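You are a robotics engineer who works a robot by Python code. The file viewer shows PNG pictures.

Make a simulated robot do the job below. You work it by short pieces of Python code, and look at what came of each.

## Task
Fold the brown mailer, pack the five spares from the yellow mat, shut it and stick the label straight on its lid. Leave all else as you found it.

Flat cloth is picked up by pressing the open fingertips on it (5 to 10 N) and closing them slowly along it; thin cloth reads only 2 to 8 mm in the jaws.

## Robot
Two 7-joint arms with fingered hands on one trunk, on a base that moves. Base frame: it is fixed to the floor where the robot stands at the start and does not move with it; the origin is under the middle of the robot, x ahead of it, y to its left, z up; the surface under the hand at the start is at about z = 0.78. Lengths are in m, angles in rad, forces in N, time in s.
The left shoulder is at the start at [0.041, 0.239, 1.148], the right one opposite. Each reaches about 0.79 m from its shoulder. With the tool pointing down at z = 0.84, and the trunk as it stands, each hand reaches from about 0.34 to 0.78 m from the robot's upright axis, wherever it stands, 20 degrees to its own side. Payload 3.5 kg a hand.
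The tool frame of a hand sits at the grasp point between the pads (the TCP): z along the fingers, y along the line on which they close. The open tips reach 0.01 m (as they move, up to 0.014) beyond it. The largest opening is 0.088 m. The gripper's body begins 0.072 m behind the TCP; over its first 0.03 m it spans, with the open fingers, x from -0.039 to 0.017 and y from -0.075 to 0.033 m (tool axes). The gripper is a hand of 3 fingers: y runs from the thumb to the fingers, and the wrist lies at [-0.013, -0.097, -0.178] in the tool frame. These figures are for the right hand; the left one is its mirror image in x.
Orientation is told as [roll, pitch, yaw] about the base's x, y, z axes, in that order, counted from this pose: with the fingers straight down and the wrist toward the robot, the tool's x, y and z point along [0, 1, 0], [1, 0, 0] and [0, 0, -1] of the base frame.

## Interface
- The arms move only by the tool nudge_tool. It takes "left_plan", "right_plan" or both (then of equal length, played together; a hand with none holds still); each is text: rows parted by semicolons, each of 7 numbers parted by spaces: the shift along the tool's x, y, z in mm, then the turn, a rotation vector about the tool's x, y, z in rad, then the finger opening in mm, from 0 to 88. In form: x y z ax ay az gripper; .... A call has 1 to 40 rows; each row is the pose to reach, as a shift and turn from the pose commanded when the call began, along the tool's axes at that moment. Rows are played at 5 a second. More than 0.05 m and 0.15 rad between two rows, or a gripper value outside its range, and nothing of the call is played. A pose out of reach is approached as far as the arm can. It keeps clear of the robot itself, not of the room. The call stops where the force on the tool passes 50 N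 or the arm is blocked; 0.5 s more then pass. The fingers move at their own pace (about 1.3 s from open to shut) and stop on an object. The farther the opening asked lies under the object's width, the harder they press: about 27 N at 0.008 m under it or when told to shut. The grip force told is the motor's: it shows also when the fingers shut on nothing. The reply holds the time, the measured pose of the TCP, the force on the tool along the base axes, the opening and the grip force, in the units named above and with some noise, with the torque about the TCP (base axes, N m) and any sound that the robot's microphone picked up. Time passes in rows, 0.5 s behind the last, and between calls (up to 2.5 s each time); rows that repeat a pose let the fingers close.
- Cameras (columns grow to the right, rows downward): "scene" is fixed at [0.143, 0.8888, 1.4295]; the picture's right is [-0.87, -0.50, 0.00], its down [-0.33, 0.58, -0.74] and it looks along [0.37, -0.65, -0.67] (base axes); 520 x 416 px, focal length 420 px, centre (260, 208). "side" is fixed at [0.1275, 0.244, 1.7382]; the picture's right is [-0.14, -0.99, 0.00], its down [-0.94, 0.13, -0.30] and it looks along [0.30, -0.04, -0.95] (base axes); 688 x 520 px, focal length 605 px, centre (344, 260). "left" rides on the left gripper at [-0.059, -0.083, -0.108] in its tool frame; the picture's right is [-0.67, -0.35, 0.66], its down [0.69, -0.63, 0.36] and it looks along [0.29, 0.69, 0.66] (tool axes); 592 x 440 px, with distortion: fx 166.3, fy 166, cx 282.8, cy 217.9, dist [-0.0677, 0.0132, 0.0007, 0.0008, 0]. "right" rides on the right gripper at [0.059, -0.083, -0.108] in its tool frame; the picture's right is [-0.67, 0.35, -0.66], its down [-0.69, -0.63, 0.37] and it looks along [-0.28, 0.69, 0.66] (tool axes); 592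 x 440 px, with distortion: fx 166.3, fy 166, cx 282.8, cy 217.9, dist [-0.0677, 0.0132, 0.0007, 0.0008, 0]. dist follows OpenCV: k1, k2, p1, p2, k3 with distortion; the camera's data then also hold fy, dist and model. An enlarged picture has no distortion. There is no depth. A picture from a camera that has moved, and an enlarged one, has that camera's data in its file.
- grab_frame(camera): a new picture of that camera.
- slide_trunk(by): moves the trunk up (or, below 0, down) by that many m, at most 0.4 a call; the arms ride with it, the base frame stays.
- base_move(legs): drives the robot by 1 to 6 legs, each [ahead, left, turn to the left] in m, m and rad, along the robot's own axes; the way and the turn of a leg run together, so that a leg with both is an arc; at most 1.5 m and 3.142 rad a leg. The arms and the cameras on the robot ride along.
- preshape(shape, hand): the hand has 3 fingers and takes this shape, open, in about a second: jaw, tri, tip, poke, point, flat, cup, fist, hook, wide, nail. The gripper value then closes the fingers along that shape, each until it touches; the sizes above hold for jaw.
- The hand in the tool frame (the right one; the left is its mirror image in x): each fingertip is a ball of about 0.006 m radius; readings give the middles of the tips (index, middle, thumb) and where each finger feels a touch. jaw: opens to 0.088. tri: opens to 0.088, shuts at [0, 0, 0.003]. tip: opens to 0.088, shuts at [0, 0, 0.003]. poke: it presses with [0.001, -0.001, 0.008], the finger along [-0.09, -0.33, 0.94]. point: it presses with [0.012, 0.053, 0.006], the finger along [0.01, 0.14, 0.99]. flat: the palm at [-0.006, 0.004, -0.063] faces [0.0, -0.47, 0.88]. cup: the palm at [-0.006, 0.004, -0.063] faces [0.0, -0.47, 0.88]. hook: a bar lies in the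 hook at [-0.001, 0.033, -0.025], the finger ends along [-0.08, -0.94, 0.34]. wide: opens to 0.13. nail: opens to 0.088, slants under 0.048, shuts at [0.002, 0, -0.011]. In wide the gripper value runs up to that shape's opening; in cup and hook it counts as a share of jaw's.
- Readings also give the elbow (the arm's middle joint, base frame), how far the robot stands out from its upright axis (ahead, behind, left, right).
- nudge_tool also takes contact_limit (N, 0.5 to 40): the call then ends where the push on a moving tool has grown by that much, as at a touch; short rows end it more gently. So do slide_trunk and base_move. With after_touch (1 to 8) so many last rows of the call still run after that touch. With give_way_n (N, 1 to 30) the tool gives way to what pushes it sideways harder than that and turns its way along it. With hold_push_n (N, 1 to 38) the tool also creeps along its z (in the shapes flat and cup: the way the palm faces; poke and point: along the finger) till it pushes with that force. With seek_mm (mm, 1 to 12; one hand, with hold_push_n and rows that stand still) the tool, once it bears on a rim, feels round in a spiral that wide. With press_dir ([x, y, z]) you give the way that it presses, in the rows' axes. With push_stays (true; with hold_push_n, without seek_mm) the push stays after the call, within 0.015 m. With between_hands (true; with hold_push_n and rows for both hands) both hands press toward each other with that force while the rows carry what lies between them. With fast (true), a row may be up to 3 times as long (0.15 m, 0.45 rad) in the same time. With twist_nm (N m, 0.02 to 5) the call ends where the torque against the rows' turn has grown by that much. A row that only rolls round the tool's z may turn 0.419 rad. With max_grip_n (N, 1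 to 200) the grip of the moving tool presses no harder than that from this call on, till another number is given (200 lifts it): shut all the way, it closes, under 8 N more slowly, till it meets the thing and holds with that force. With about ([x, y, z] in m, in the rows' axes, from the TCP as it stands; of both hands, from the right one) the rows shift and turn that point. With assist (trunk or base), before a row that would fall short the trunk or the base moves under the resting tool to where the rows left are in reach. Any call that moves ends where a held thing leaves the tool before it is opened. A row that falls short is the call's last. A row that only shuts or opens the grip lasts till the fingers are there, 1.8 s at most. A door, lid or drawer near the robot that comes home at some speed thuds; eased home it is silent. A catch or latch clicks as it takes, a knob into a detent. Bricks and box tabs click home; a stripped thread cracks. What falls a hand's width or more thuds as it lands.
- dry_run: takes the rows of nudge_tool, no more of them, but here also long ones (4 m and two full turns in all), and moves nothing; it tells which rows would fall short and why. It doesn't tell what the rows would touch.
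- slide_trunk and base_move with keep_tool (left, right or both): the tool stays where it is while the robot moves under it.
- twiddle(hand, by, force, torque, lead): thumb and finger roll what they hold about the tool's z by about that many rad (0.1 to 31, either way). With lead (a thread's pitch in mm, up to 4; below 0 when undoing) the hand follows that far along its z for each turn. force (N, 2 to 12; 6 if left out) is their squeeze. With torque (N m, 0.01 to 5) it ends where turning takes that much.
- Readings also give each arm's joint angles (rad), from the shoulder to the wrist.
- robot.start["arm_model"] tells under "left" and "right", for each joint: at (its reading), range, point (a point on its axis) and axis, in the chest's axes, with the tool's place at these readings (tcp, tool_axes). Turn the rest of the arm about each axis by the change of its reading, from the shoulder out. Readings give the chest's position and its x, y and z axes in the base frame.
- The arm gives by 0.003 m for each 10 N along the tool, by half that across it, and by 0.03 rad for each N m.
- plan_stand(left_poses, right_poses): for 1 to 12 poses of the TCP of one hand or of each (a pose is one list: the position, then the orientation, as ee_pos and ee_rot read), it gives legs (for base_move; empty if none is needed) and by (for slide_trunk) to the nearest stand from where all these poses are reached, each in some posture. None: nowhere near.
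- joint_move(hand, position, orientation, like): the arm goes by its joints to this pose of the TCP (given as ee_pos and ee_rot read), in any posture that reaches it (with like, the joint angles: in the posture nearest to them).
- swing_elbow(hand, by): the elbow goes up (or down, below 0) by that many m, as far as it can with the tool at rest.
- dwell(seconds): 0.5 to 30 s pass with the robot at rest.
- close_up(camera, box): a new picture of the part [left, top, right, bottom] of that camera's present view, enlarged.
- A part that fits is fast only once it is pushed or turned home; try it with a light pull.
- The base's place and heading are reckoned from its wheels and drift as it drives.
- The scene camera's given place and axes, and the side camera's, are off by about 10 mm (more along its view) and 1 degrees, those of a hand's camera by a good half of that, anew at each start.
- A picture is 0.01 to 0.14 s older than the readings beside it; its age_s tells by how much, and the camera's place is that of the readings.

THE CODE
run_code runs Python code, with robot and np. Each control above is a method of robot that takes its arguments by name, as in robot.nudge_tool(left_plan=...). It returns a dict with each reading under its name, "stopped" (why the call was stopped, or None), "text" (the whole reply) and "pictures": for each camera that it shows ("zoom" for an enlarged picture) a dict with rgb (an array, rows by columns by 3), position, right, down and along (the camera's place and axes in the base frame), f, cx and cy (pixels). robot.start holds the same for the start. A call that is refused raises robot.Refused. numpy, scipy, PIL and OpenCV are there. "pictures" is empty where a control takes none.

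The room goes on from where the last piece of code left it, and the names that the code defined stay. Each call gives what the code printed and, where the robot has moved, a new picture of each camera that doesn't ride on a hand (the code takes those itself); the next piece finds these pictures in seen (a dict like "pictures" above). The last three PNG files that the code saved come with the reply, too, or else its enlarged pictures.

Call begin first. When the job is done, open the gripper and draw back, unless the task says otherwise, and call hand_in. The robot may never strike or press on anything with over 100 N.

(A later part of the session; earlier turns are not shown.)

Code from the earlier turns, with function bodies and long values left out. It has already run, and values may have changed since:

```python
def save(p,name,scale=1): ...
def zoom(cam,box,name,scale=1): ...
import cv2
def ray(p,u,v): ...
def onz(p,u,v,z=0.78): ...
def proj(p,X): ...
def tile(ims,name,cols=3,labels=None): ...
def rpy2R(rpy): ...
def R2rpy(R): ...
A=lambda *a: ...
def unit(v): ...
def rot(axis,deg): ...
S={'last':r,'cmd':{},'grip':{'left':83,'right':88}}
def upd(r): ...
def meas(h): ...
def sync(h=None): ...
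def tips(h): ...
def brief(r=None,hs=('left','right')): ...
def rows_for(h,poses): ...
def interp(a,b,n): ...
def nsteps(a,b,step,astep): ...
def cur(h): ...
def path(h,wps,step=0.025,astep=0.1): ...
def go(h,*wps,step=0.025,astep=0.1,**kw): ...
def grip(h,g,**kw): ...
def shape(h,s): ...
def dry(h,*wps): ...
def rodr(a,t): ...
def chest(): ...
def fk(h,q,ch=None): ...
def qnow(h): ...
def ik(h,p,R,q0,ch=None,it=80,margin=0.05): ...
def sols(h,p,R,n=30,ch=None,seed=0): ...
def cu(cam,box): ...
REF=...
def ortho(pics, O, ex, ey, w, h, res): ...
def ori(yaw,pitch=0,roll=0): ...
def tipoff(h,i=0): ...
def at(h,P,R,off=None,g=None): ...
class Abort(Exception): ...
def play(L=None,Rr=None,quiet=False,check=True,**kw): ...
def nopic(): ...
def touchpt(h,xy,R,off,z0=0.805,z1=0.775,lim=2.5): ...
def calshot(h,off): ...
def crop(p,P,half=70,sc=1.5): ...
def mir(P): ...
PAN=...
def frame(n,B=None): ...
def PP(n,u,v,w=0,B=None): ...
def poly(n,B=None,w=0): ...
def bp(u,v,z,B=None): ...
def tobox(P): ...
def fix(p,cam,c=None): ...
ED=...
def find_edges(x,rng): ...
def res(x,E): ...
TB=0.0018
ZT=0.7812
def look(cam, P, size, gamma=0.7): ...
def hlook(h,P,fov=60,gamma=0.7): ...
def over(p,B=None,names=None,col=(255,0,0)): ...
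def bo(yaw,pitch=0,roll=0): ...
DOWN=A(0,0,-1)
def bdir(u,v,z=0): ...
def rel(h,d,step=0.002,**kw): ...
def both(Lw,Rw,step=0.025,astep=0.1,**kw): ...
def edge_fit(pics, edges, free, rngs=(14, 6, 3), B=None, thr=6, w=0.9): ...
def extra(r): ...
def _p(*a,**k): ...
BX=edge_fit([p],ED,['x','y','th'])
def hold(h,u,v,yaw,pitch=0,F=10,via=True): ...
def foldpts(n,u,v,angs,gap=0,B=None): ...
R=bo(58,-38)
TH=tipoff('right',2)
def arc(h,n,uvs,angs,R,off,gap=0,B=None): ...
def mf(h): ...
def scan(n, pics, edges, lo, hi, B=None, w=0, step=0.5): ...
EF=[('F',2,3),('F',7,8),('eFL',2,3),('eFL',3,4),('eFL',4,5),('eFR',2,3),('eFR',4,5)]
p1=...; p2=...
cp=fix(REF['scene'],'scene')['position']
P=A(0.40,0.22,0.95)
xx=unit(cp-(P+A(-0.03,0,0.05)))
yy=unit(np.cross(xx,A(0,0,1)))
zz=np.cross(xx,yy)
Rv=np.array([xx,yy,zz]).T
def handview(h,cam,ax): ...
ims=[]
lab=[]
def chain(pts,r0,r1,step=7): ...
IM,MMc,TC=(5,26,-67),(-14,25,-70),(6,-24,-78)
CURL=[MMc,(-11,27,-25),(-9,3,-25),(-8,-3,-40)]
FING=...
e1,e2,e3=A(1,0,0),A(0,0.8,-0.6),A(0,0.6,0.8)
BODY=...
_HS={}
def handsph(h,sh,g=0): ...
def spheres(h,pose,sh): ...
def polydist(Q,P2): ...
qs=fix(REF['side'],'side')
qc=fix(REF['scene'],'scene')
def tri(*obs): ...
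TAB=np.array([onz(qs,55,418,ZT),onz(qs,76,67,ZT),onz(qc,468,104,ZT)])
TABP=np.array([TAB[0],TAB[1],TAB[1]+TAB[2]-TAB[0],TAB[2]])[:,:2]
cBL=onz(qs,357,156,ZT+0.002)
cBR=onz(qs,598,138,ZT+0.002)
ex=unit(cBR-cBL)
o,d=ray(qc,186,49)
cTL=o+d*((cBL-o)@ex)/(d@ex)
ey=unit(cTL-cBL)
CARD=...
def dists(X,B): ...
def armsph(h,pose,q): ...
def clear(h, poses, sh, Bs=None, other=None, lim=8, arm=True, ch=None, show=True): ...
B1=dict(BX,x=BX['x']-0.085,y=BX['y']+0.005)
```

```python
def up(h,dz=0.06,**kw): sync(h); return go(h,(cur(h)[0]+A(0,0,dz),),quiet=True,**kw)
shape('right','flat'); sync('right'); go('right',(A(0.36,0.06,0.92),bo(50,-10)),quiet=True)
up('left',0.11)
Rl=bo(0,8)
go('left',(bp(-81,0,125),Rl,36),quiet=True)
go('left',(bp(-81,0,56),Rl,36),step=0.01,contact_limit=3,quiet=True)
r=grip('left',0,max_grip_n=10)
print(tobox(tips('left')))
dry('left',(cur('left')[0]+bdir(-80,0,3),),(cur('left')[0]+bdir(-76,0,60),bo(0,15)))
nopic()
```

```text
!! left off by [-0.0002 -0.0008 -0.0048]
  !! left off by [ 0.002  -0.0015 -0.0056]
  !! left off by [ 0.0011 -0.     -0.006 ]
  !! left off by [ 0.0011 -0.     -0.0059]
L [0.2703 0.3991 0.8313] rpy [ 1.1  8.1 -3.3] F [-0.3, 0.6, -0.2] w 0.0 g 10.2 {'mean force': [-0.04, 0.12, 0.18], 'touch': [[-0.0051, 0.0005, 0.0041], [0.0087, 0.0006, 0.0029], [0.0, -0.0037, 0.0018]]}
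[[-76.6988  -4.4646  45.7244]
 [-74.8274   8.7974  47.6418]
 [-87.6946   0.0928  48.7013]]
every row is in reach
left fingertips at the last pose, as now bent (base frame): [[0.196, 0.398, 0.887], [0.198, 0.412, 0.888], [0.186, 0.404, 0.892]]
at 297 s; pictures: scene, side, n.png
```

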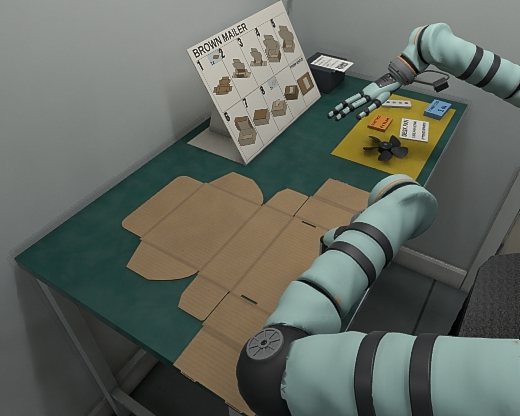

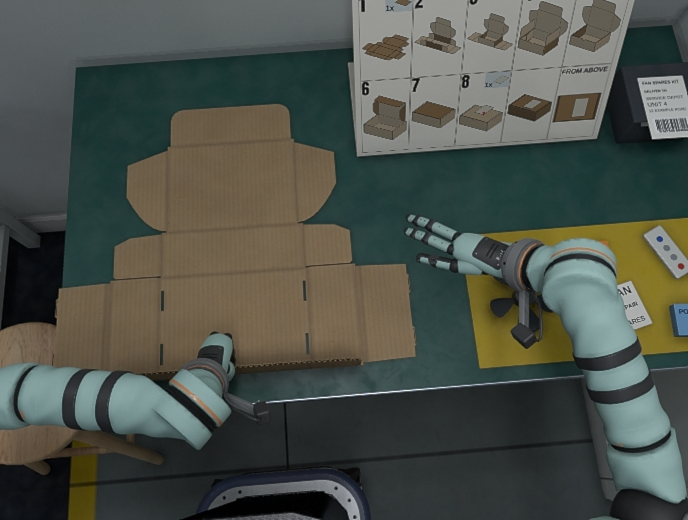

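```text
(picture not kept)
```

```python
def sync(h=None):
    for k in ([h] if h else ['left','right']):
        p,R=meas(k); F=np.array(S['last'].get(k+'_mean force',S['last'][k+'_wrist_force']),float)
        if np.linalg.norm(F)<1.5: F=F*0
        S['cmd'][k]=(p-R@(A(1.5e-4,1.5e-4,3e-4)*(R.T@F)),R)
def play(L=None,Rr=None,quiet=False,check=True,**kw):
    plans={k:v for k,v in (('left',L),('right',Rr)) if v is not None}
    n=max(len(v) for v in plans.values())
    for k in plans: plans[k]=list(plans[k])+[plans[k][-1]]*(n-len(plans[k]))
    if check:
        st=max(1,int(np.ceil(n/39))); idx=list(range(st-1,n,st)); idx+=[n-1] if idx[-1]!=n-1 else []
        t=robot.dry_run(**{k+'_plan':rows_for(k,[v[i] for i in idx]) for k,v in plans.items()})['text']
        if 'short' in t: raise Abort(str(len(idx))+' rows; '+' | '.join(l for l in t.split('\n') if 'fingertips' not in l))
    for i in range(0,n,40):
        a={k+'_plan':rows_for(k,v[i:i+40]) for k,v in plans.items()}
        r=upd(robot.nudge_tool(**a,**kw)); short='out of reach' in r['text']
        for k,v in plans.items():
            e=v[i:i+40][-1]; S['grip'][k]=e[2]; sync(k)
            if not(r['stopped'] or short or 'hold_push_n' in kw or 'give_way_n' in kw):
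                if np.linalg.norm(S['cmd'][k][0]-e[0])>0.004: print('  !!',k,'off by',np.round(meas(k)[0]-e[0],4))
        if r['stopped']: print('  STOP:',r['stopped']); break
        if short: extra(r); break
    if not quiet: brief(r,tuple(plans))
    else: extra(r)
    return r
sync()
r=go('left',(cur('left')[0]+bdir(-80,0,4),),step=0.004,contact_limit=6)
BX['x']-=0.08; BX['y']+=0.0045
p=look('side',bp(110,0,0),0.8); BX=edge_fit([p],ED[2:],['x','y','th'],rngs=(20,8,3))
r=go('left',(cur('left')[0]+bdir(3,0,55),bo(0,15)),step=0.005,contact_limit=6)
tile([look('side',bp(110,0,0),0.7)['im'],look('scene',bp(150,-50,0),0.5)['im']],'a.png',2)
```

```text
L [0.1913 0.4041 0.835 ] rpy [ 1.1  8.  -3.3] F [0.4, -0.1, -1.1] w 0.0 g 10.1 {'touch': [[-0.0055, -0.0006, 0.0038], [0.0081, 0.0001, 0.0037], [0.0004, -0.0041, 0.0017]]}
fit 72 inl 70 {'x': 0.2723, 'y': 0.3972, 'th': -4.0}
L [0.1943 0.4037 0.8903] rpy [-0.2 15.1 -3.9] F [0.1, -0.2, -0.3] w 0.0 g 10.2 {'touch': [[-0.006, -0.0005, 0.0043], [0.0081, -0.0001, 0.0029], [-0.0001, -0.0038, 0.0016]]}
at 305 s; pictures: scene, side, a.png
```

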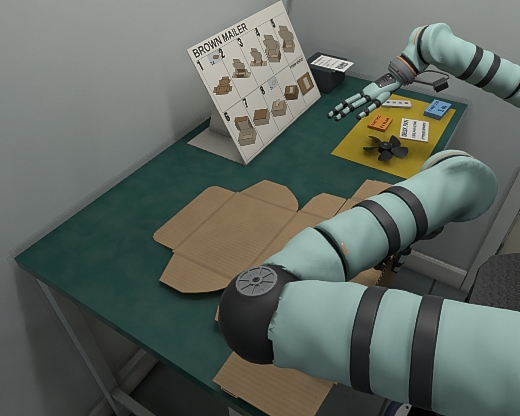

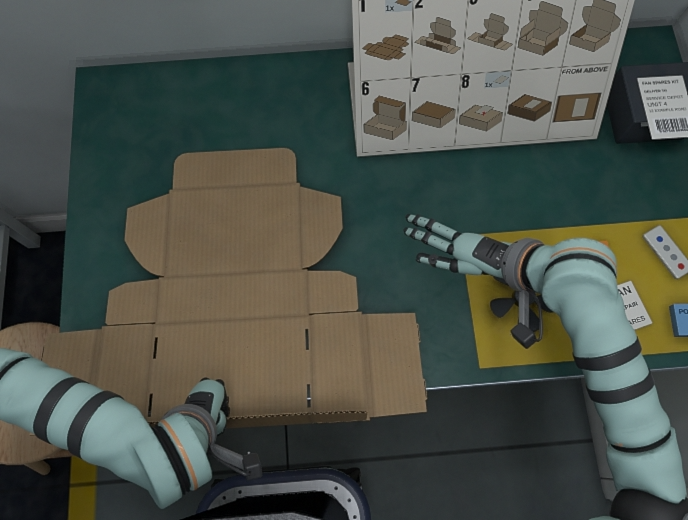

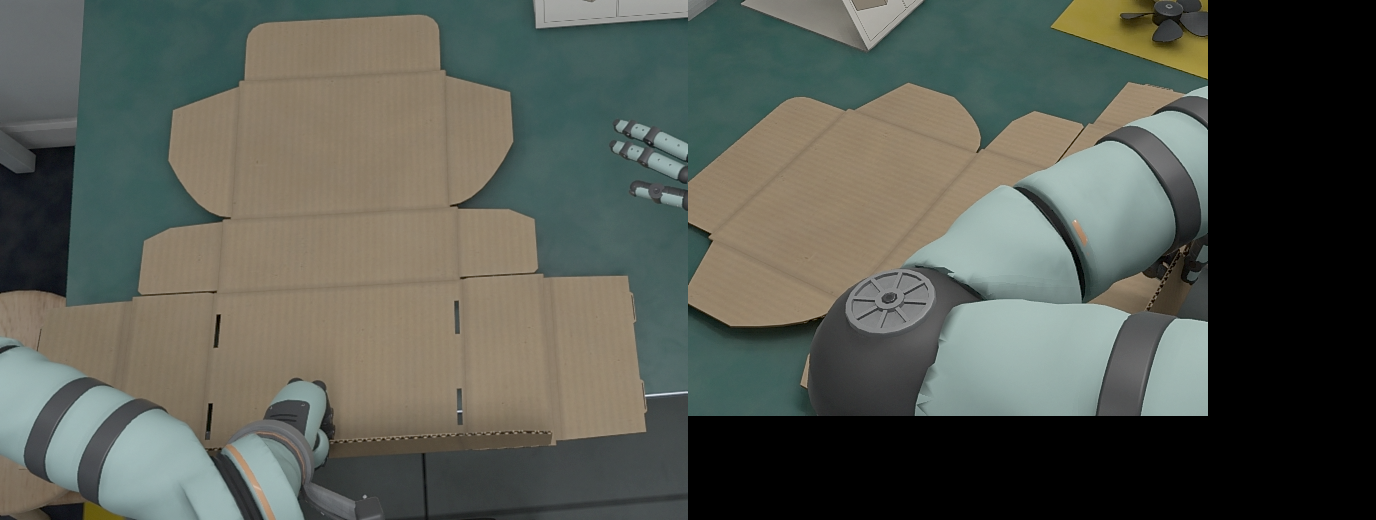

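```python
p1,p2=look('side',bp(110,0,0),0.7),look('scene',bp(150,-50,0),0.5)
for a,b in (((512,92),(220,83)),((513,143),(274,99)),((536,220),(346,111)),((628,276),(441,82))): print(tobox(tri((p1,*a),(p2,*b))))
def fr(f,n,ft,nt):
    def M(a,b): a=unit(a); b=unit(b-a*(a@b)); return np.array([a,b,np.cross(a,b)]).T
    return M(np.array(f,float),np.array(n,float))@M(np.array(ft,float),np.array(nt,float)).T
def fo(yaw,elev,roll,ft=A(0,.75,.66),nt=A(0,.66,-.75)):
    # finger along yaw (box frame), elev deg above level; back of the hand up, rolled about the finger
    Rm=rot((0,0,1),yaw+BX['th'])@rot((0,1,0),-elev)@rot((1,0,0),roll); return fr(Rm[:,0],Rm[:,2],ft,nt)
from scipy.optimize import minimize
FT={'right':A(0.5,82,-15)*.001,'left':A(-0.5,82,-15)*.001}
def touchpose(h,sh,g,R,n,u,v,B,off,side=-1,parts=('i-tip','m-tip')):
    Rn,t=frame(n,B); N=Rn[:,2]*side; P=PP(n,u,v,0,B); p=P-R@off; nm,X=spheres(h,(p,R,g),sh); idx=[i for i,k in enumerate(nm) if k in parts]
    d=((X[idx,:3]-P)@N-X[idx,3]).min(); return (p+N*(TB/2-d),R,g)
def cost(h,sh,pose,B,other=None,want=8,skip=('i-tip','m-tip','i','m'),sho=None,maxr=0.58):
    nm,X=spheres(h,pose,sh); D=dists(X,B); c=0; sk=np.array([k in skip for k in nm])
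    for n,d in D.items():
        w=np.where(sk,(-0.5 if n not in('table','card') else 2),want); c+=(np.maximum(0,w-d*1000)**2).sum()
    if other is not None:
        Y=spheres(*other)[1]; d=(np.linalg.norm(X[:,None,:3]-Y[None,:,:3],axis=2)-X[:,None,3]-Y[None,:,3]).min(1); c+=(np.maximum(0,12-d*1000)**2).sum()
    W=pose[0]+pose[1]@A(-0.013 if h=='right' else 0.013,-0.097,-0.178); c+=max(0,(np.linalg.norm(W-sho)-maxr)*1000)**2
    return c
sho=fk('right',qnow('right'))[2][1]; print(sho)
x=A(58,-18,-8); PLAN=[]; BS=[]
for a in [5,12,20,30,40,50,60,70,80,90,100,110,118,125]:
    B=dict(BX,B=a,lid=5 if a>15 else 0); xp=x.copy()
    f=lambda x: cost('right','flat',touchpose('right','flat',0,fo(*x),'wR',222,-143,B,FT['right']),B,sho=sho)+0.05*((x-xp)**2).sum()
    s=minimize(f,x,method='Nelder-Mead',options=dict(xatol=0.5,fatol=0.2,maxfev=120,initial_simplex=np.r_[[x],x+6*np.eye(3)])); x=s.x
    PLAN.append(touchpose('right','flat',0,fo(*x),'wR',222,-143,B,FT['right'])); BS.append(B); print(a,np.round(x),round(s.fun,1))
clear('right',PLAN,'flat',BS); nopic()
```

```text
[ 280.5916 -180.7443    8.9231]
[ 214.7463 -179.1739   18.9999]
[ 133.9566 -196.7015   24.1313]
[  68.2555 -282.4083   34.3293]
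[-0.0649  0.1653  1.1287]
5 [ 56. -34. -18.] 55.3
12 [ 53. -38. -30.] 23.8
20 [ 52. -46. -24.] 36.6
30 [ 47. -44. -30.] 33.9
40 [ 45. -49. -28.] 37.2
50 [ 45. -53. -26.] 50.4
60 [ 37. -45. -27.] 55.6
70 [ 31. -37. -29.] 55.2
80 [ 25. -29. -30.] 54.1
90 [ 21. -21. -32.] 54.0
100 [ 19. -12. -34.] 54.7
110 [ 18.  -3. -36.] 55.4
118 [ 17.   4. -38.] 54.4
125 [ 22.   2. -36.] 77.4
right gaps m/wR:-6@5 i/wR:-6@13 i-tip/table:-1@0 i-tip/wR:-0@11 m-tip/wR:0@0 m-tip/table:1@0 t-base/eFR:8@13 i/table:8@0 | unreach [(10, 8)]
at 305 s; pictures: n.png
```

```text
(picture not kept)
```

```python
_frame=frame
def frame(n,B=None):
    B=B or BX; par,hp,ax,_=PAN[n]
    if par is None:
        R=rot((0,0,1),B['th']); t=A(B['x'],B['y'],ZT+TB/2)
        if B.get('tilt'): h=A(0.391,0,0); Ri=rot((0,1,0),B['tilt']); return R@Ri,t+R@(h-Ri@h)
        return R,t
    R,t=frame(par,B); h=A(*hp,0)*0.001*B['s']; Ri=rodr(A(*ax,0),np.radians(B[n]))
    return R@Ri,t+R@(h-Ri@h)
Bt=dict(BX,tilt=6.0)
for yaw,el,ro in ((62,-18,10),(68,-18,10),(72,-18,10),(72,-20,18)):
    R=fo(yaw,el,ro); d=bdir(np.cos(np.radians(yaw)),np.sin(np.radians(yaw)))
    print(yaw,el,ro); clear('right',[at('right',bp(218,-148,10)-d*k,R,FT['right'],0) for k in (55,40,20,0)],'flat',Bt,lim=10)
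KEY=[(5,68,-17,5),(15,68,-8,-8),(25,73,0,-20),(40,85,5,-35),(60,98,5,-50),(80,102,0,-60),(100,103,-5,-70),(125,100,-12,-80)]
def bplan(angs,u=222,v=-143,lid=0):
    K=np.array(KEY,float); BS=[dict(BX,B=a,lid=lid) for a in angs]
    return [touchpose('right','flat',0,fo(*[np.interp(B['B'],K[:,0],K[:,k]) for k in (1,2,3)]),'wR',u,v,B,FT['right']) for B in BS],BS
PL,BS=bplan(np.arange(5,126,10)); clear('right',PL,'flat',BS); nopic()
```

```text
62 -18 10
right gaps m/wR:-6@3 i/wR:-5@3 t-tip/eBR:-2@2 t/eBR:0@2 cam/iR:1@3 i-tip/wR:2@3 m-tip/table:2@3 m-tip/wR:4@3 i-tip/table:6@0 t-base/eBR:6@3 m/table:8@0 | unreach []
68 -18 10
right gaps m/wR:-6@3 i/wR:-5@3 i-tip/wR:2@3 m-tip/table:2@3 m-tip/wR:4@3 t-tip/eBR:4@3 i-tip/table:6@0 t/eBR:6@3 m/table:8@0 | unreach []
72 -18 10
right gaps m/wR:-7@3 i/wR:-4@3 i-tip/wR:2@3 m-tip/table:2@3 m-tip/wR:4@3 i-tip/table:6@0 t-tip/eBR:7@3 m/table:8@0 | unreach []
72 -20 18
right gaps m/wR:-6@3 i/wR:-6@3 i-tip/wR:0@3 m-tip/table:0@0 m-tip/wR:5@3 m/table:7@0 i-tip/table:7@0 t-tip/eBR:8@3 | unreach []
right gaps cam/table:-20@2 m/wR:-8@3 i/wR:-7@1 m-tip/table:-3@0 i-tip/table:-1@0 i-tip/wR:-0@8 m-tip/wR:0@4 m/table:3@0 i/table:4@0 t-base/table:6@0 ring/table:7@0 | unreach []
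at 305 s; pictures: n.png
```

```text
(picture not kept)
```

```python
KEY=[(5,72,-17,12),(15,72,-10,8),(25,75,-5,0),(40,82,-2,-15),(60,92,-2,-35),(80,98,-4,-50),(100,98,-8,-62),(125,96,-12,-72)]
def bplan(angs,u=220,v=-145,lid=0,w=12):
    K=np.array(KEY,float); BS=[dict(BX,B=a,lid=lid,wR=w) for a in angs]
    return [touchpose('right','flat',0,fo(*[np.interp(B['B'],K[:,0],K[:,k]) for k in (1,2,3)]),'wR',u,v,B,FT['right']) for B in BS],BS
PL,BS=bplan(np.arange(5,126,10)); clear('right',PL,'flat',BS)
print([round(float(np.linalg.norm(p[0]+p[1]@A(-.013,-.097,-.178)-sho)),3) for p in PL])
R=fo(72,-18,12); d=bdir(np.cos(np.radians(72)),np.sin(np.radians(72)))
go('right',at('right',bp(220,-146,60)-d*62,R,FT['right']),at('right',bp(220,-146,22)-d*62,R,FT['right']),quiet=True)
r=rel('right',A(0,0,-0.02),contact_limit=1.5); print(tobox(tips('right')))
rel('right',A(0,0,0.0015),quiet=True)
r=rel('right',d*60,step=0.003,contact_limit=3); print(tobox(tips('right')))
tile([look('side',bp(200,-150,0),0.35)['im'],look('scene',bp(200,-150,0),0.25)['im']],'a.png',2)
```

```text
right gaps i/wR:-5@0 m/wR:-4@0 i-tip/wR:-0@11 m-tip/table:2@0 m-tip/wR:4@6 i-tip/table:6@0 | unreach []
[0.56, 0.558, 0.561, 0.56, 0.557, 0.551, 0.54, 0.524, 0.503, 0.477, 0.452, 0.429, 0.409]
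R [0.4189 0.1224 0.739 ] rpy [ 12.5 -22.3  59.4] F [0.0, -0.5, -1.0] w 0.0808 g 0.0 
[[ 191.2078 -202.106     9.9064]
 [ 211.1593 -200.775     5.2665]
 [ 155.0549 -229.6699   17.9779]]
R [0.4418 0.178  0.7406] rpy [ 12.6 -22.4  59.6] F [-0.6, 0.7, 0.1] w 0.0808 g 0.1 
[[ 208.4768 -145.7972   10.1303]
 [ 229.5452 -143.4716    5.9873]
 [ 173.8556 -172.7203   19.6264]]
at 315 s; pictures: scene, side, a.png
```

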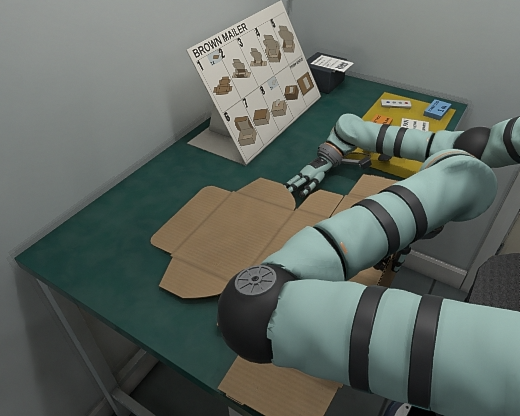

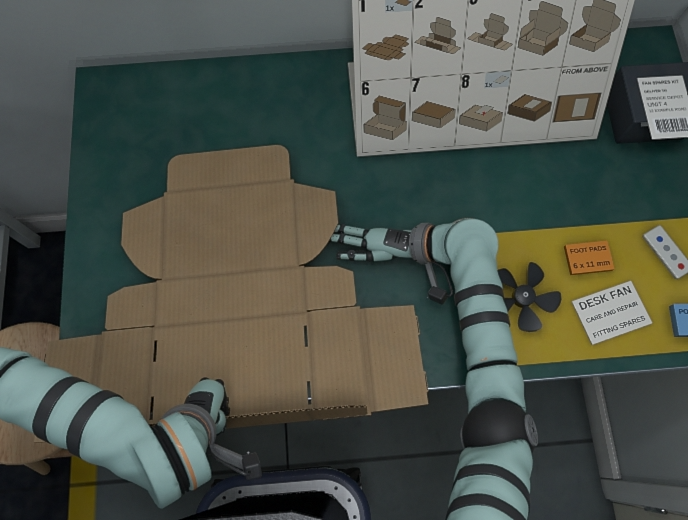

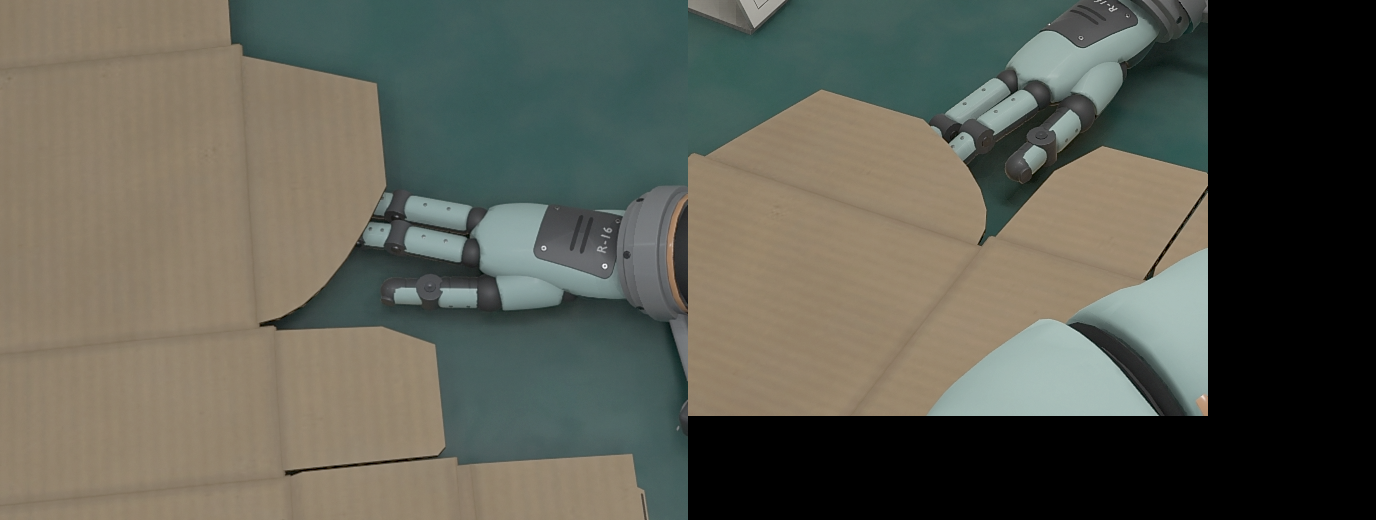

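```python
r=go('left',(cur('left')[0]+bdir(-3,0,-58),bo(0,8)),step=0.005,contact_limit=2)
grip('left',36,quiet=True); up('left',0.07)
Bend=dict(BX,B=127,lid=10,wL=5)
for yaw,el in ((-75,-35),(-65,-35),(-75,-28)):
    P=at('left',bp(30,50,8),fo(yaw,el,-8),FT['left'],0)
    clear('left',[P,P],'flat',[BX,Bend],lim=20)
go('left',(bp(-10,150,150),bo(-50,0)),quiet=True)
p1,p2=look('side',bp(30,0,0),0.7),look('scene',bp(150,-50,0),0.5)
EDb=[e for e in ED if e[0][0]=='i']+[('eBL',2,3),('eBR',2,3)]
BX=edge_fit([p1],EDb,['x','y','th'],rngs=(12,6,3))
tile([over(p1),over(p2)],'a.png',2)
```

```text
L [0.1907 0.4045 0.8325] rpy [-0.2  8.3 -4.1] F [-0.6, -0.3, 1.0] w 0.0 g 10.1 {'touch': [[-0.0057, -0.0004, 0.0045], [0.0103, 0.0001, 0.0038], [-0.0006, -0.0029, 0.0018]]}
left gaps ring/wL:-8@1 palm/eBL:-5@1 palm/wL:-4@1 palm/B:-3@1 m-tip/base:-2@1 m-tip/table:-1@1 m/B:2@1 m/eBL:2@1 m/wL:2@1 i-tip/base:3@0 m/lid:4@1 palm/lid:4@1 i-tip/table:5@0 m/base:7@1 m/table:9@1 i/base:12@0 wrist/wL:13@1 i/table:13@0 i/lid:15@1 t-base/wL:15@1 i/wL:15@1 i/B:18@1 | unreach []
left gaps ring/wL:-14@1 m-tip/base:-2@1 wrist/wL:-1@1 m-tip/table:-1@1 palm/wL:2@1 i-tip/base:3@0 i-tip/table:5@0 palm/B:7@1 palm/eBL:7@1 m/base:7@1 palm/lid:9@1 m/table:9@1 m/wL:10@1 m/lid:10@1 i/base:12@0 m/B:12@1 m/eBL:12@1 i/table:13@0 cam/eFL:17@0 | unreach []
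left gaps m-tip/base:-2@1 m-tip/table:-0@1 palm/eBL:1@1 i-tip/base:2@1 i-tip/table:4@1 ring/wL:5@1 palm/B:6@1 m/base:6@0 palm/wL:7@1 m/table:8@0 m/eBL:8@1 m/B:8@1 i/base:10@1 m/wL:11@1 i/table:12@1 m/lid:12@1 palm/lid:13@1 cam/eFL:15@0 | unreach []
fit 27 inl 15 {'x': 0.2708, 'y': 0.3995, 'th': -1.9}
at 323 s; pictures: scene, side, a.png
```

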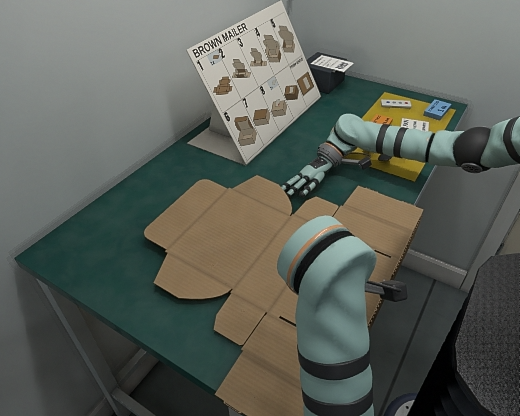

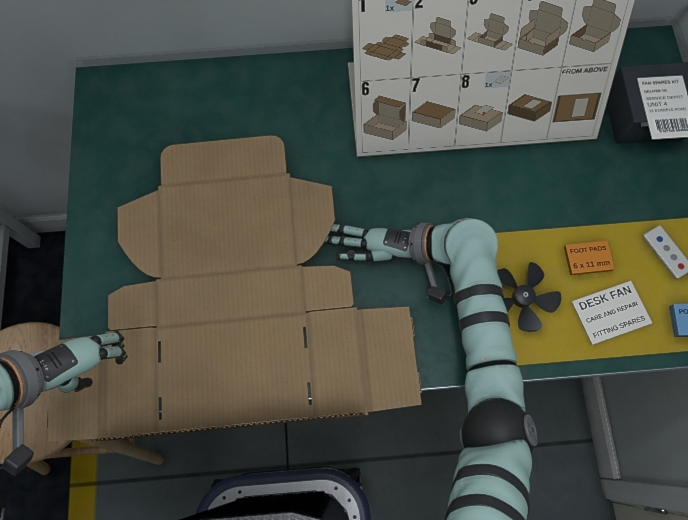

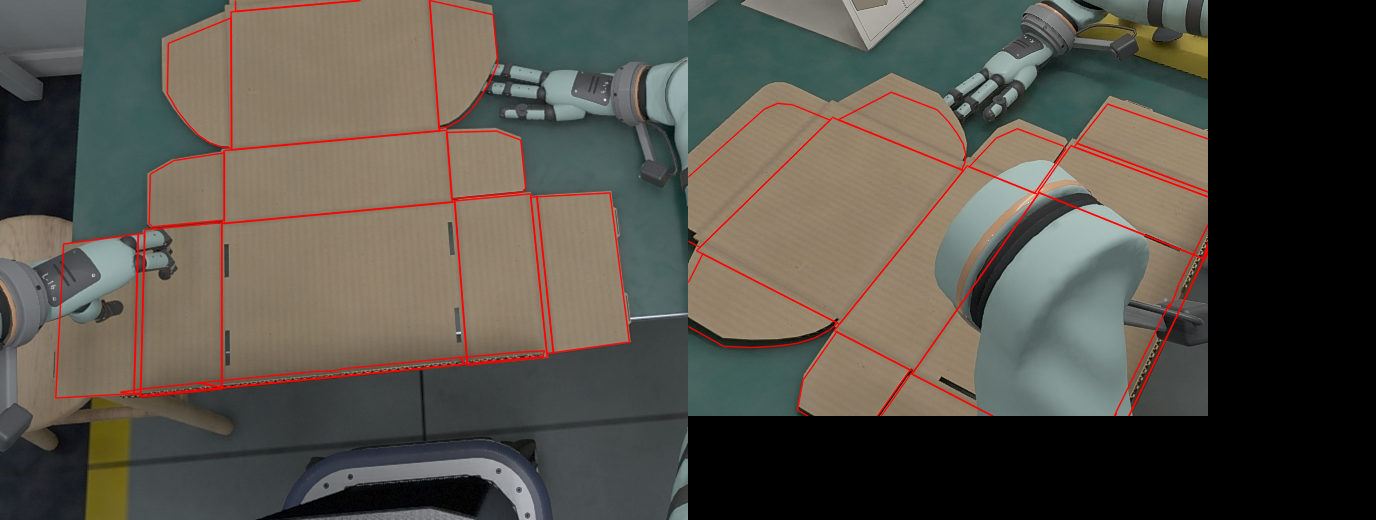

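```python
shape('left','flat'); sync('left'); print(S['last']['left_fingertips'])
Bend=dict(BX,B=127,lid=10,wL=3)
Rh=fo(-80,-26,-10); P=at('left',bp(12,45,8),Rh,FT['left'],0)
clear('left',[P,P],'flat',[BX,Bend],lim=20)
def press(h,F,stay=True,n=8):
    return play(**{'L' if h=='left' else 'Rr':[cur(h)]*n},hold_push_n=F,push_stays=stay,press_dir=[float(t) for t in cur(h)[1].T@DOWN])
go('left',at('left',bp(12,45,110),Rh,FT['left']),at('left',bp(12,45,28),Rh,FT['left']),quiet=True)
rel('left',A(0,0,-0.028),contact_limit=4); press('left',11); print(tobox(tips('left')))
p1,p2=look('side',bp(30,0,0),0.7),look('scene',bp(100,-50,0),0.5)
BX=edge_fit([p1],[e for e in ED if e[0][0]=='i'],['x','y','th'],rngs=(12,6,3))
tile([over(p1),over(p2)],'a.png',2)
```

```text
[[-0.0097, 0.0787, -0.0192], [0.0093, 0.0869, -0.0138], [-0.0391, 0.0449, -0.0381]]
left gaps m-tip/base:-2@1 m-tip/table:-1@1 i-tip/base:3@1 i-tip/table:4@1 m/base:6@0 m/table:7@0 ring/wL:8@1 i/base:10@0 i/table:11@0 palm/eBL:12@1 palm/wL:13@1 palm/B:14@1 cam/eFL:15@0 palm/lid:18@1 m/wL:19@1 m/B:19@1 m/eBL:19@1 | unreach []
L [0.2642 0.5152 0.7478] rpy [ -9.3 -15.5 -75.3] F [-0.1, 1.5, 2.4] w 0.0 g 0.1 {'touch': [None, [0.0096, 0.0898, -0.0136], None]}
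L [0.2641 0.5146 0.7419] rpy [ -9.2 -16.7 -75.2] F [0.3, 0.5, 9.7] w 0.0807 g 0.0 {'mean force': [-0.11, 1.07, 6.42], 'touch': [[-0.009, 0.0801, -0.0166], [0.0079, 0.0912, -0.0161], None]}
[[  4.2376  44.728    5.4017]
 [ 25.1738  39.031    5.42  ]
 [-26.7882  74.1652  16.0522]]
fit 16 inl 15 {'x': 0.2716, 'y': 0.3926, 'th': -1.4}
at 333 s; pictures: scene, side, a.png
```

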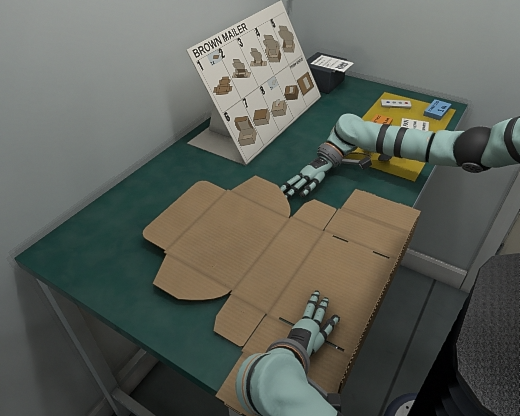

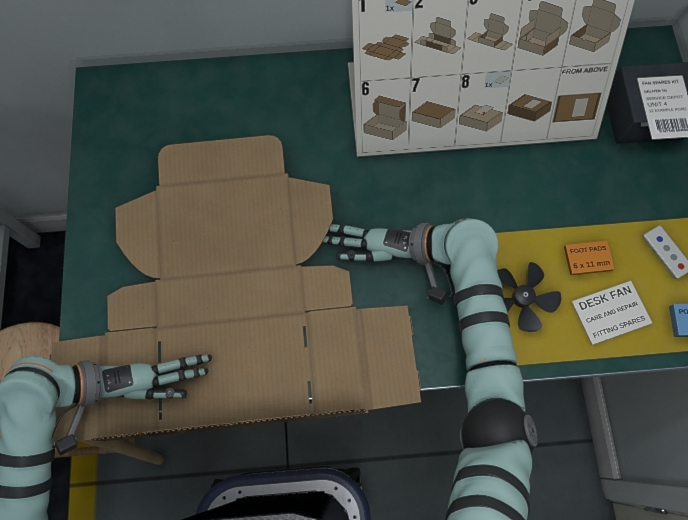

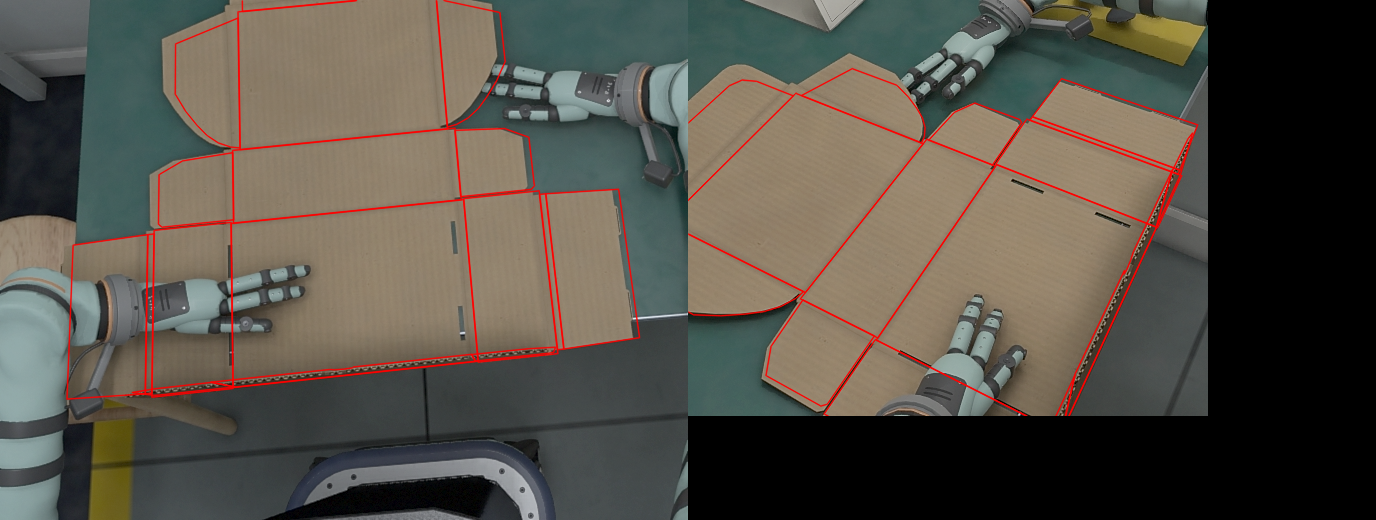

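```python
BX['y']=0.4
BX=edge_fit([p1],[e for e in ED if e[0][0]=='i']+[('iR',2,3),('eBL',2,3),('eBR',2,3)],['x','y','th'],rngs=(12,6,3))
print(tobox(tips('right')))
FT['right']=(tipoff('right',0)+tipoff('right',1))/2; print(FT['right'])
PL,BS=bplan(np.arange(8,61,4),u=222,v=-146); clear('right',PL,'flat',BS)
r=go('right',*PL,step=0.012,contact_limit=6); print(mf('right'),mf('left'))
BX.update(B=60)
p1,p2=look('side',bp(100,0,80),0.6),look('scene',bp(100,-50,90),0.6)
tile([over(p1),over(p2)],'a.png',2)
```

```text
fit 31 inl 23 {'x': 0.2716, 'y': 0.3991, 'th': -1.3}
[[ 200.6798 -157.3768    6.0555]
 [ 221.6831 -156.5924    4.2431]
 [ 165.3471 -182.735    19.455 ]]
[ 0.0007  0.0827 -0.0158]
right gaps i/wR:-4@0 m/wR:-2@0 i-tip/wR:-0@10 m-tip/wR:4@13 | unreach []
R [0.4569 0.1959 0.8498] rpy [-42.2 -31.1 116.6] F [1.8, -1.1, -1.5] w 0.0001 g 0.0 {'touch': [[0.0154, 0.0868, -0.0199], None, None]}
[ 1.52 -0.9  -1.91] [ 0.17 -1.24 10.95]
at 340 s; pictures: scene, side, a.png
```

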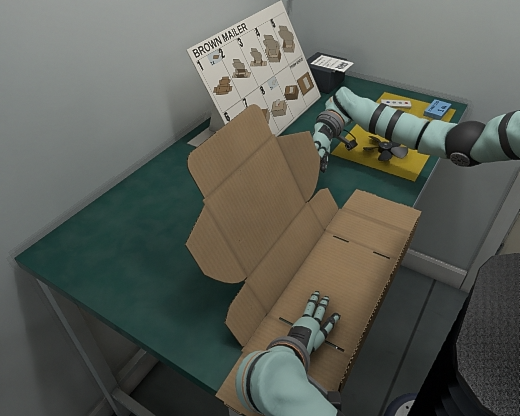

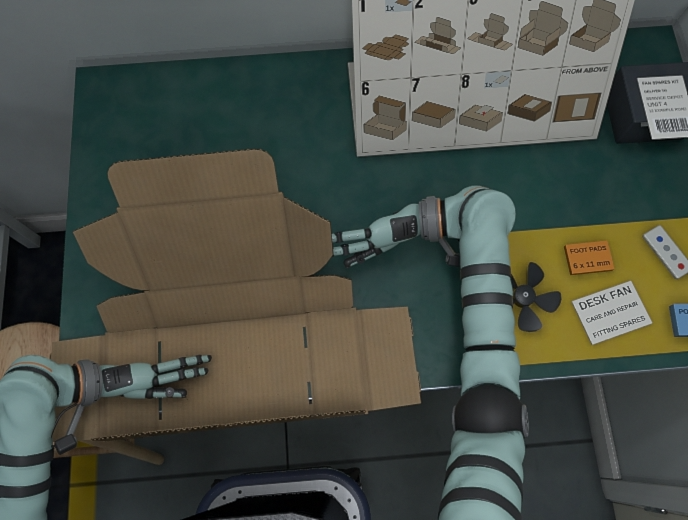

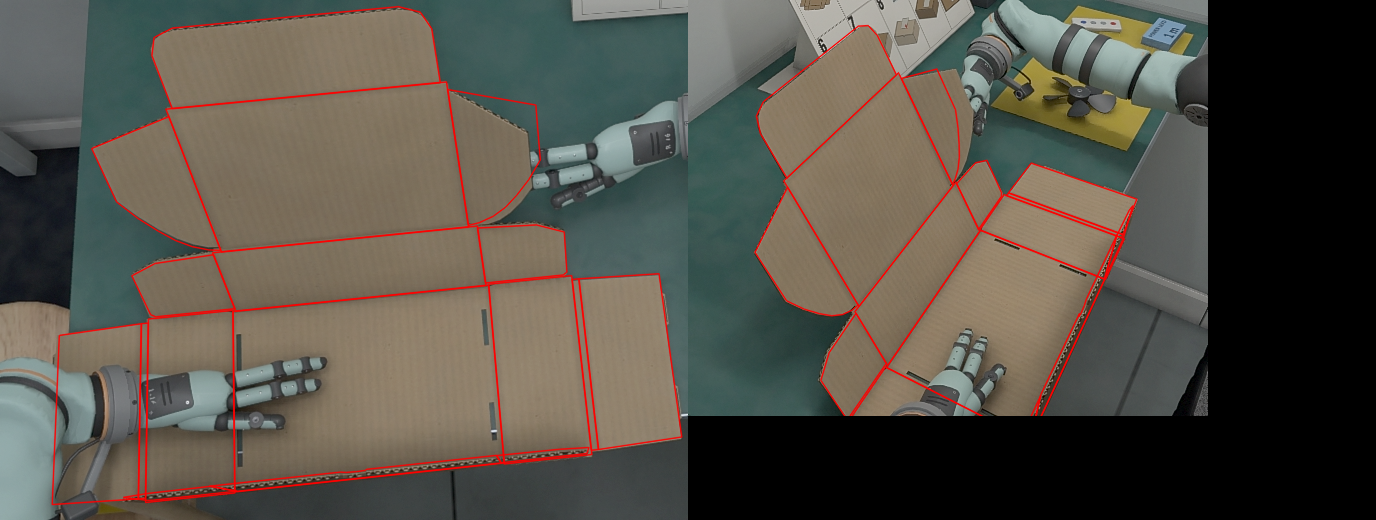

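```python
EB=[('eBL',2,3),('eBL',3,4),('eBL',4,5),('eBR',2,3),('eBR',3,4),('eBR',4,5)]
ELID=[('tuck',1,2),('tuck',4,5),('tuck',7,0),('wL',6,7),('wL',7,8)]
def EW(s): return [('w'+s,6,7),('w'+s,7,8),('w'+s,5,6),('w'+s,4,5)]
def meas_back(p1,p2,a):
    BX['B']=scan('B',[p1,p2],EB,a-18,a+12); BX['lid']=scan('lid',[p1,p2],ELID,-20,30); BX['wR']=scan('wR',[p1,p2],EW('R'),-5,50)
meas_back(p1,p2,60)
PL=[bplan([a],u=222,v=v,lid=2,w=20)[0][0] for a,v in zip(np.arange(63,109,3),np.linspace(-146,-134,16))]
clear('right',PL,'flat',[dict(BX,B=a,lid=2,wR=20) for a in np.arange(63,109,3)])
r=go('right',*PL,step=0.012,contact_limit=6); print(mf('right'),mf('left'))
p1,p2=look('side',bp(40,0,80),0.6),look('scene',bp(50,-30,110),0.6); meas_back(p1,p2,108)
tile([over(p1),over(p2)],'a.png',2)
```

```text
scan B [(57.5, 473)]
scan lid [(4.0, 749), (24.0, 56), (23.0, 55)]
scan wR [(29.0, 258), (38.0, 128), (40.0, 114)]
right gaps i-tip/wR:-0@14 i/wR:3@0 m-tip/wR:4@5 m/wR:6@0 | unreach []
R [0.3714 0.2162 0.8943] rpy [-65.   -8.9 133.7] F [1.3, -1.9, 2.0] w 0.0 g 0.1 {'touch': [[0.013, 0.087, -0.02], None, None]}
[ 1.22 -0.62  0.51] [-0.3  -1.29 10.55]
scan B [(109.0, 180), (104.0, 116), (116.0, 79)]
scan lid [(3.0, 359), (2.0, 280), (-8.0, 201)]
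scan wR [(24.5, 92), (25.5, 89), (0.0, 80)]
at 346 s; pictures: scene, side, a.png
```

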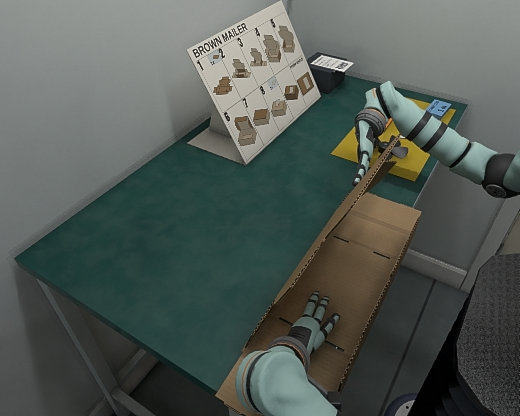

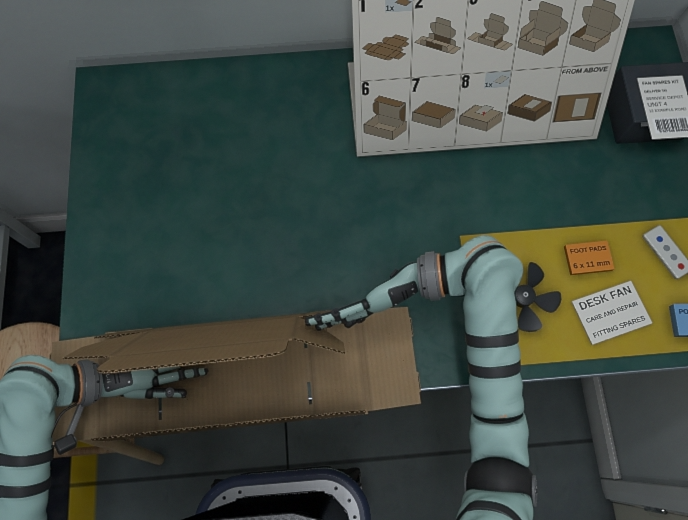

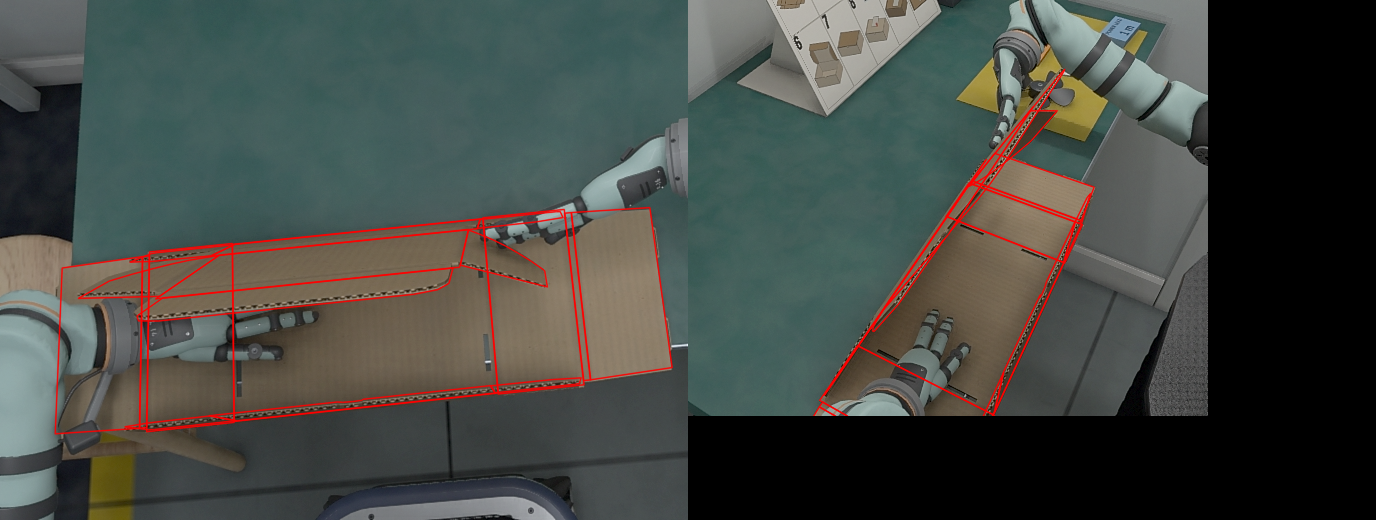

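```python
PL=[bplan([a],u=222,v=-134,lid=2,w=20)[0][0] for a in np.arange(111,124,3)]
r=go('right',*PL,step=0.012,contact_limit=6); print(mf('right'),mf('left'))
p1,p2=look('side',bp(40,0,80),0.6),look('scene',bp(50,-30,110),0.6); meas_back(p1,p2,124)
PL=[bplan([a],u=222,v=-134,lid=2,w=w)[0][0] for a,w in zip(np.arange(120,74,-4),np.linspace(20,0,12))]
r=go('right',*PL,step=0.012,quiet=True)
p1,p2=look('side',bp(40,0,80),0.6),look('scene',bp(50,-30,110),0.6); meas_back(p1,p2,92); BX['F']=scan('F',[p1,p2],EF,75,100)
tile([over(p1),over(p2)],'a.png',2)
```

```text
R [0.3431 0.215  0.8888] rpy [-68.3  -3.  133.3] F [0.3, -0.7, 0.9] w 0.0 g 0.1 {'touch': [[0.0127, 0.0875, -0.0213], None, None]}
[ 0.45 -0.44  0.89] [ 0.18 -1.13 10.32]
scan B [(121.5, 234), (108.0, 72), (111.5, 62)]
scan lid [(5.0, 590), (-18.5, 140), (-12.5, 139)]
scan wR [(19.0, 128), (26.0, 80), (6.5, 75)]
scan B [(88.0, 80), (91.5, 62), (101.5, 39)]
scan lid [(0.5, 333), (1.5, 264), (-5.0, 248)]
scan wR [(19.5, 125), (22.5, 103), (13.0, 49)]
scan F [(88.5, 466), (84.5, 132), (93.5, 101)]
at 353 s; pictures: scene, side, a.png
```

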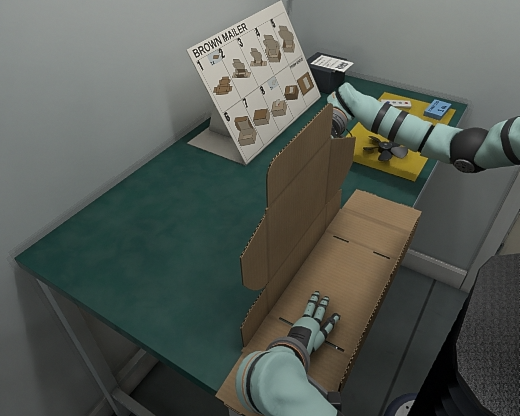

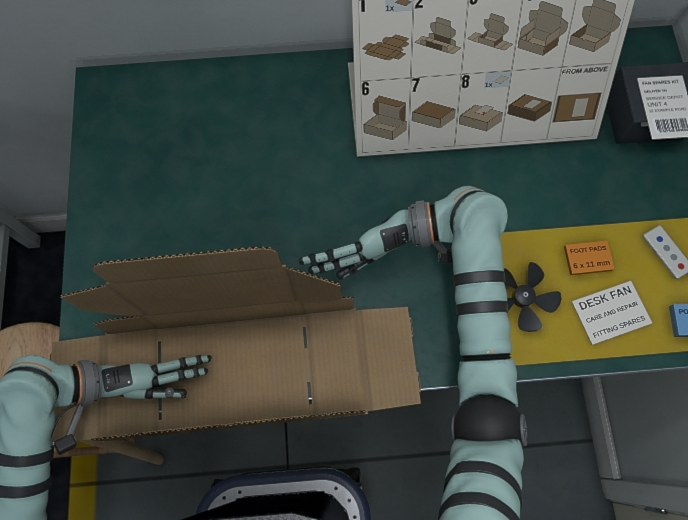

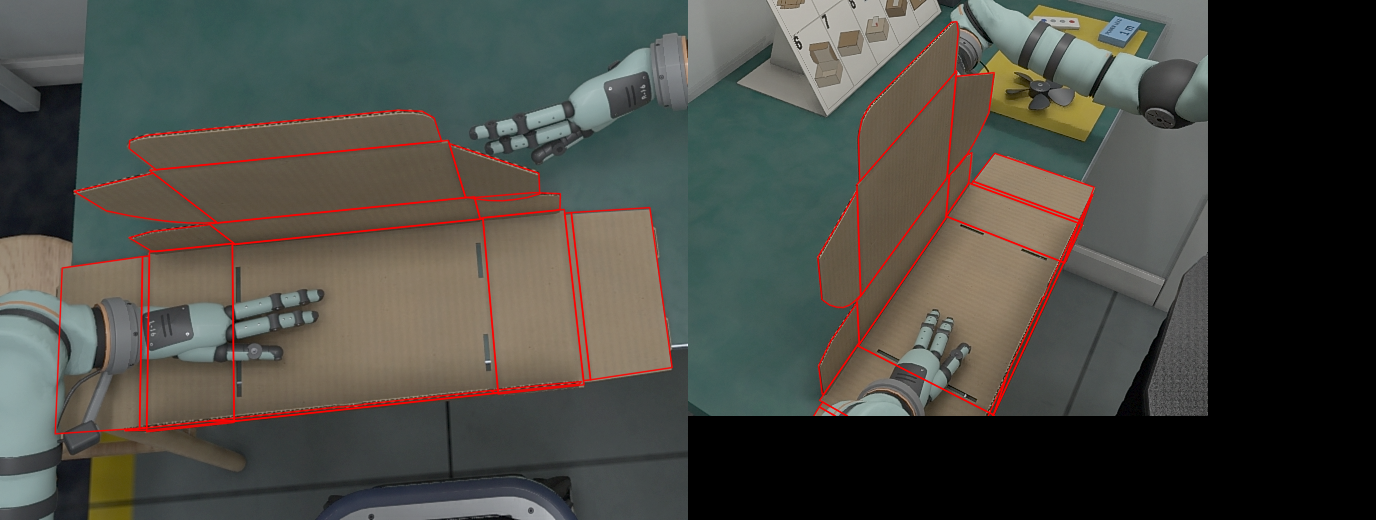

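```python
BX.update(B=88.5,lid=0.5,wR=19.5)
def chk_go(h,sh,wps,lim=6,B=None,other=None,ignore=(),minok=1,**kw):
    step=kw.get('step',0.025); P=path(h,wps,0.012,0.08); o=other
    if other=='auto':
        oh='left' if h=='right' else 'right'; o=(oh,cur(oh),S['last'][oh+'_shape'])
    out,bad=clear(h,P,sh,B,o,lim=lim,arm=False,show=False); out={k:v for k,v in out.items() if not any(i in k for i in ignore) and v[1]>0}
    if out: print(h,'gaps',' '.join('%s:%.0f@%d'%(k,*v) for k,v in sorted(out.items(),key=lambda t:t[1][0])),'of',len(P))
    if out and min(v[0] for v in out.values())<minok: raise Abort('too close')
    return go(h,*wps,**kw)
def mv(h,*wps,**kw):
    kw.setdefault('quiet',True); kw.setdefault('other','auto'); return chk_go(h,S['last'][h+'_shape'],wps,**kw)
sync()
mv('right',(cur('right')[0]+bdir(15,-90,30),),(bp(60,-260,230),bo(70,-10)))
up('left',0.03); mv('left',(bp(0,60,120),bo(-85,0)))
shape('left','jaw'); shape('right','jaw'); sync()
def hold(h,u,v,yaw,F=10):
    R=bo(yaw,0.8)
    mv(h,(bp(u,v,max(30,tobox(cur(h)[0])[2])),R),(bp(u,v,20),R))
    rel(h,A(0,0,-0.022),contact_limit=3,quiet=True); return press(h,F,n=6)
hold('left',0,45,-88)
grip('right',44,quiet=True); print(S['last']['right_fingertips'])
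def couple(w,gapT=0,gapI=0,z=268,ri=121,B=None):
    B=dict(B or BX,wR=w); ti,tt=tipoff('right',0),tipoff('right',2); L=np.linalg.norm((ti-tt)[:2])
    dr=np.sqrt(L**2-((13.8+gapT+gapI)/1000)**2)*1000/B['s']
    Pi=PP('wR',z,-ri,-(6.9+gapI),B); Pt=PP('wR',z,-ri-dr,6.9+gapT,B)
    R=fr(Pi-Pt,-frame('wR',B)[0][:,0],ti-tt,A(0,0,1)); return (Pi-R@ti,R,44)
for w in (19.5,0,-25): clear('right',[couple(w)],'jaw',dict(BX,wR=w),lim=8)
P=couple(19.5,4,4); clear('right',[(P[0]+A(0,0,dz),P[1],44) for dz in (0.07,0.05,0.03,0.015,0)],'jaw',lim=8); print(np.degrees(R2rpy(P[1])))
nopic()
```

```text
STOP: stopped in row 7 (left hand): touch
L [0.272  0.4439 0.7904] rpy [  0.5  -0.6 -89.6] F [-1.2, 1.5, 9.8] w 0.0854 g 0.0 {'mean force': [-1.22, 1.5, 7.21], 'touch': [None, [0.0074, 0.0525, 0.0087], None]}
[[0.0047, 0.0272, 0.003], [-0.0083, 0.0279, 0.0043], [-0.0002, -0.0297, 0.0018]]
right gaps t-tip/wR:-0@0 i/wR:-0@0 i-tip/wR:0@0 t/wR:1@0 i/lid:2@0 i-tip/lid:5@0 i/tuck:7@0 | unreach []
right gaps t-tip/wR:-0@0 i/wR:-0@0 i-tip/wR:0@0 t/wR:1@0 i/lid:2@0 i-tip/lid:5@0 i/tuck:6@0 | unreach []
right gaps t-tip/wR:-0@0 i/wR:-0@0 i-tip/wR:0@0 t/wR:1@0 i/lid:2@0 i-tip/lid:5@0 i/tuck:5@0 | unreach []
right gaps t-tip/wR:3@4 i-tip/wR:4@2 i/wR:4@4 t/wR:5@4 i/lid:6@4 i-tip/lid:8@1 | unreach []
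[ 0.787  -0.4695 41.783 ]
at 370 s; pictures: scene, side, n.png
```

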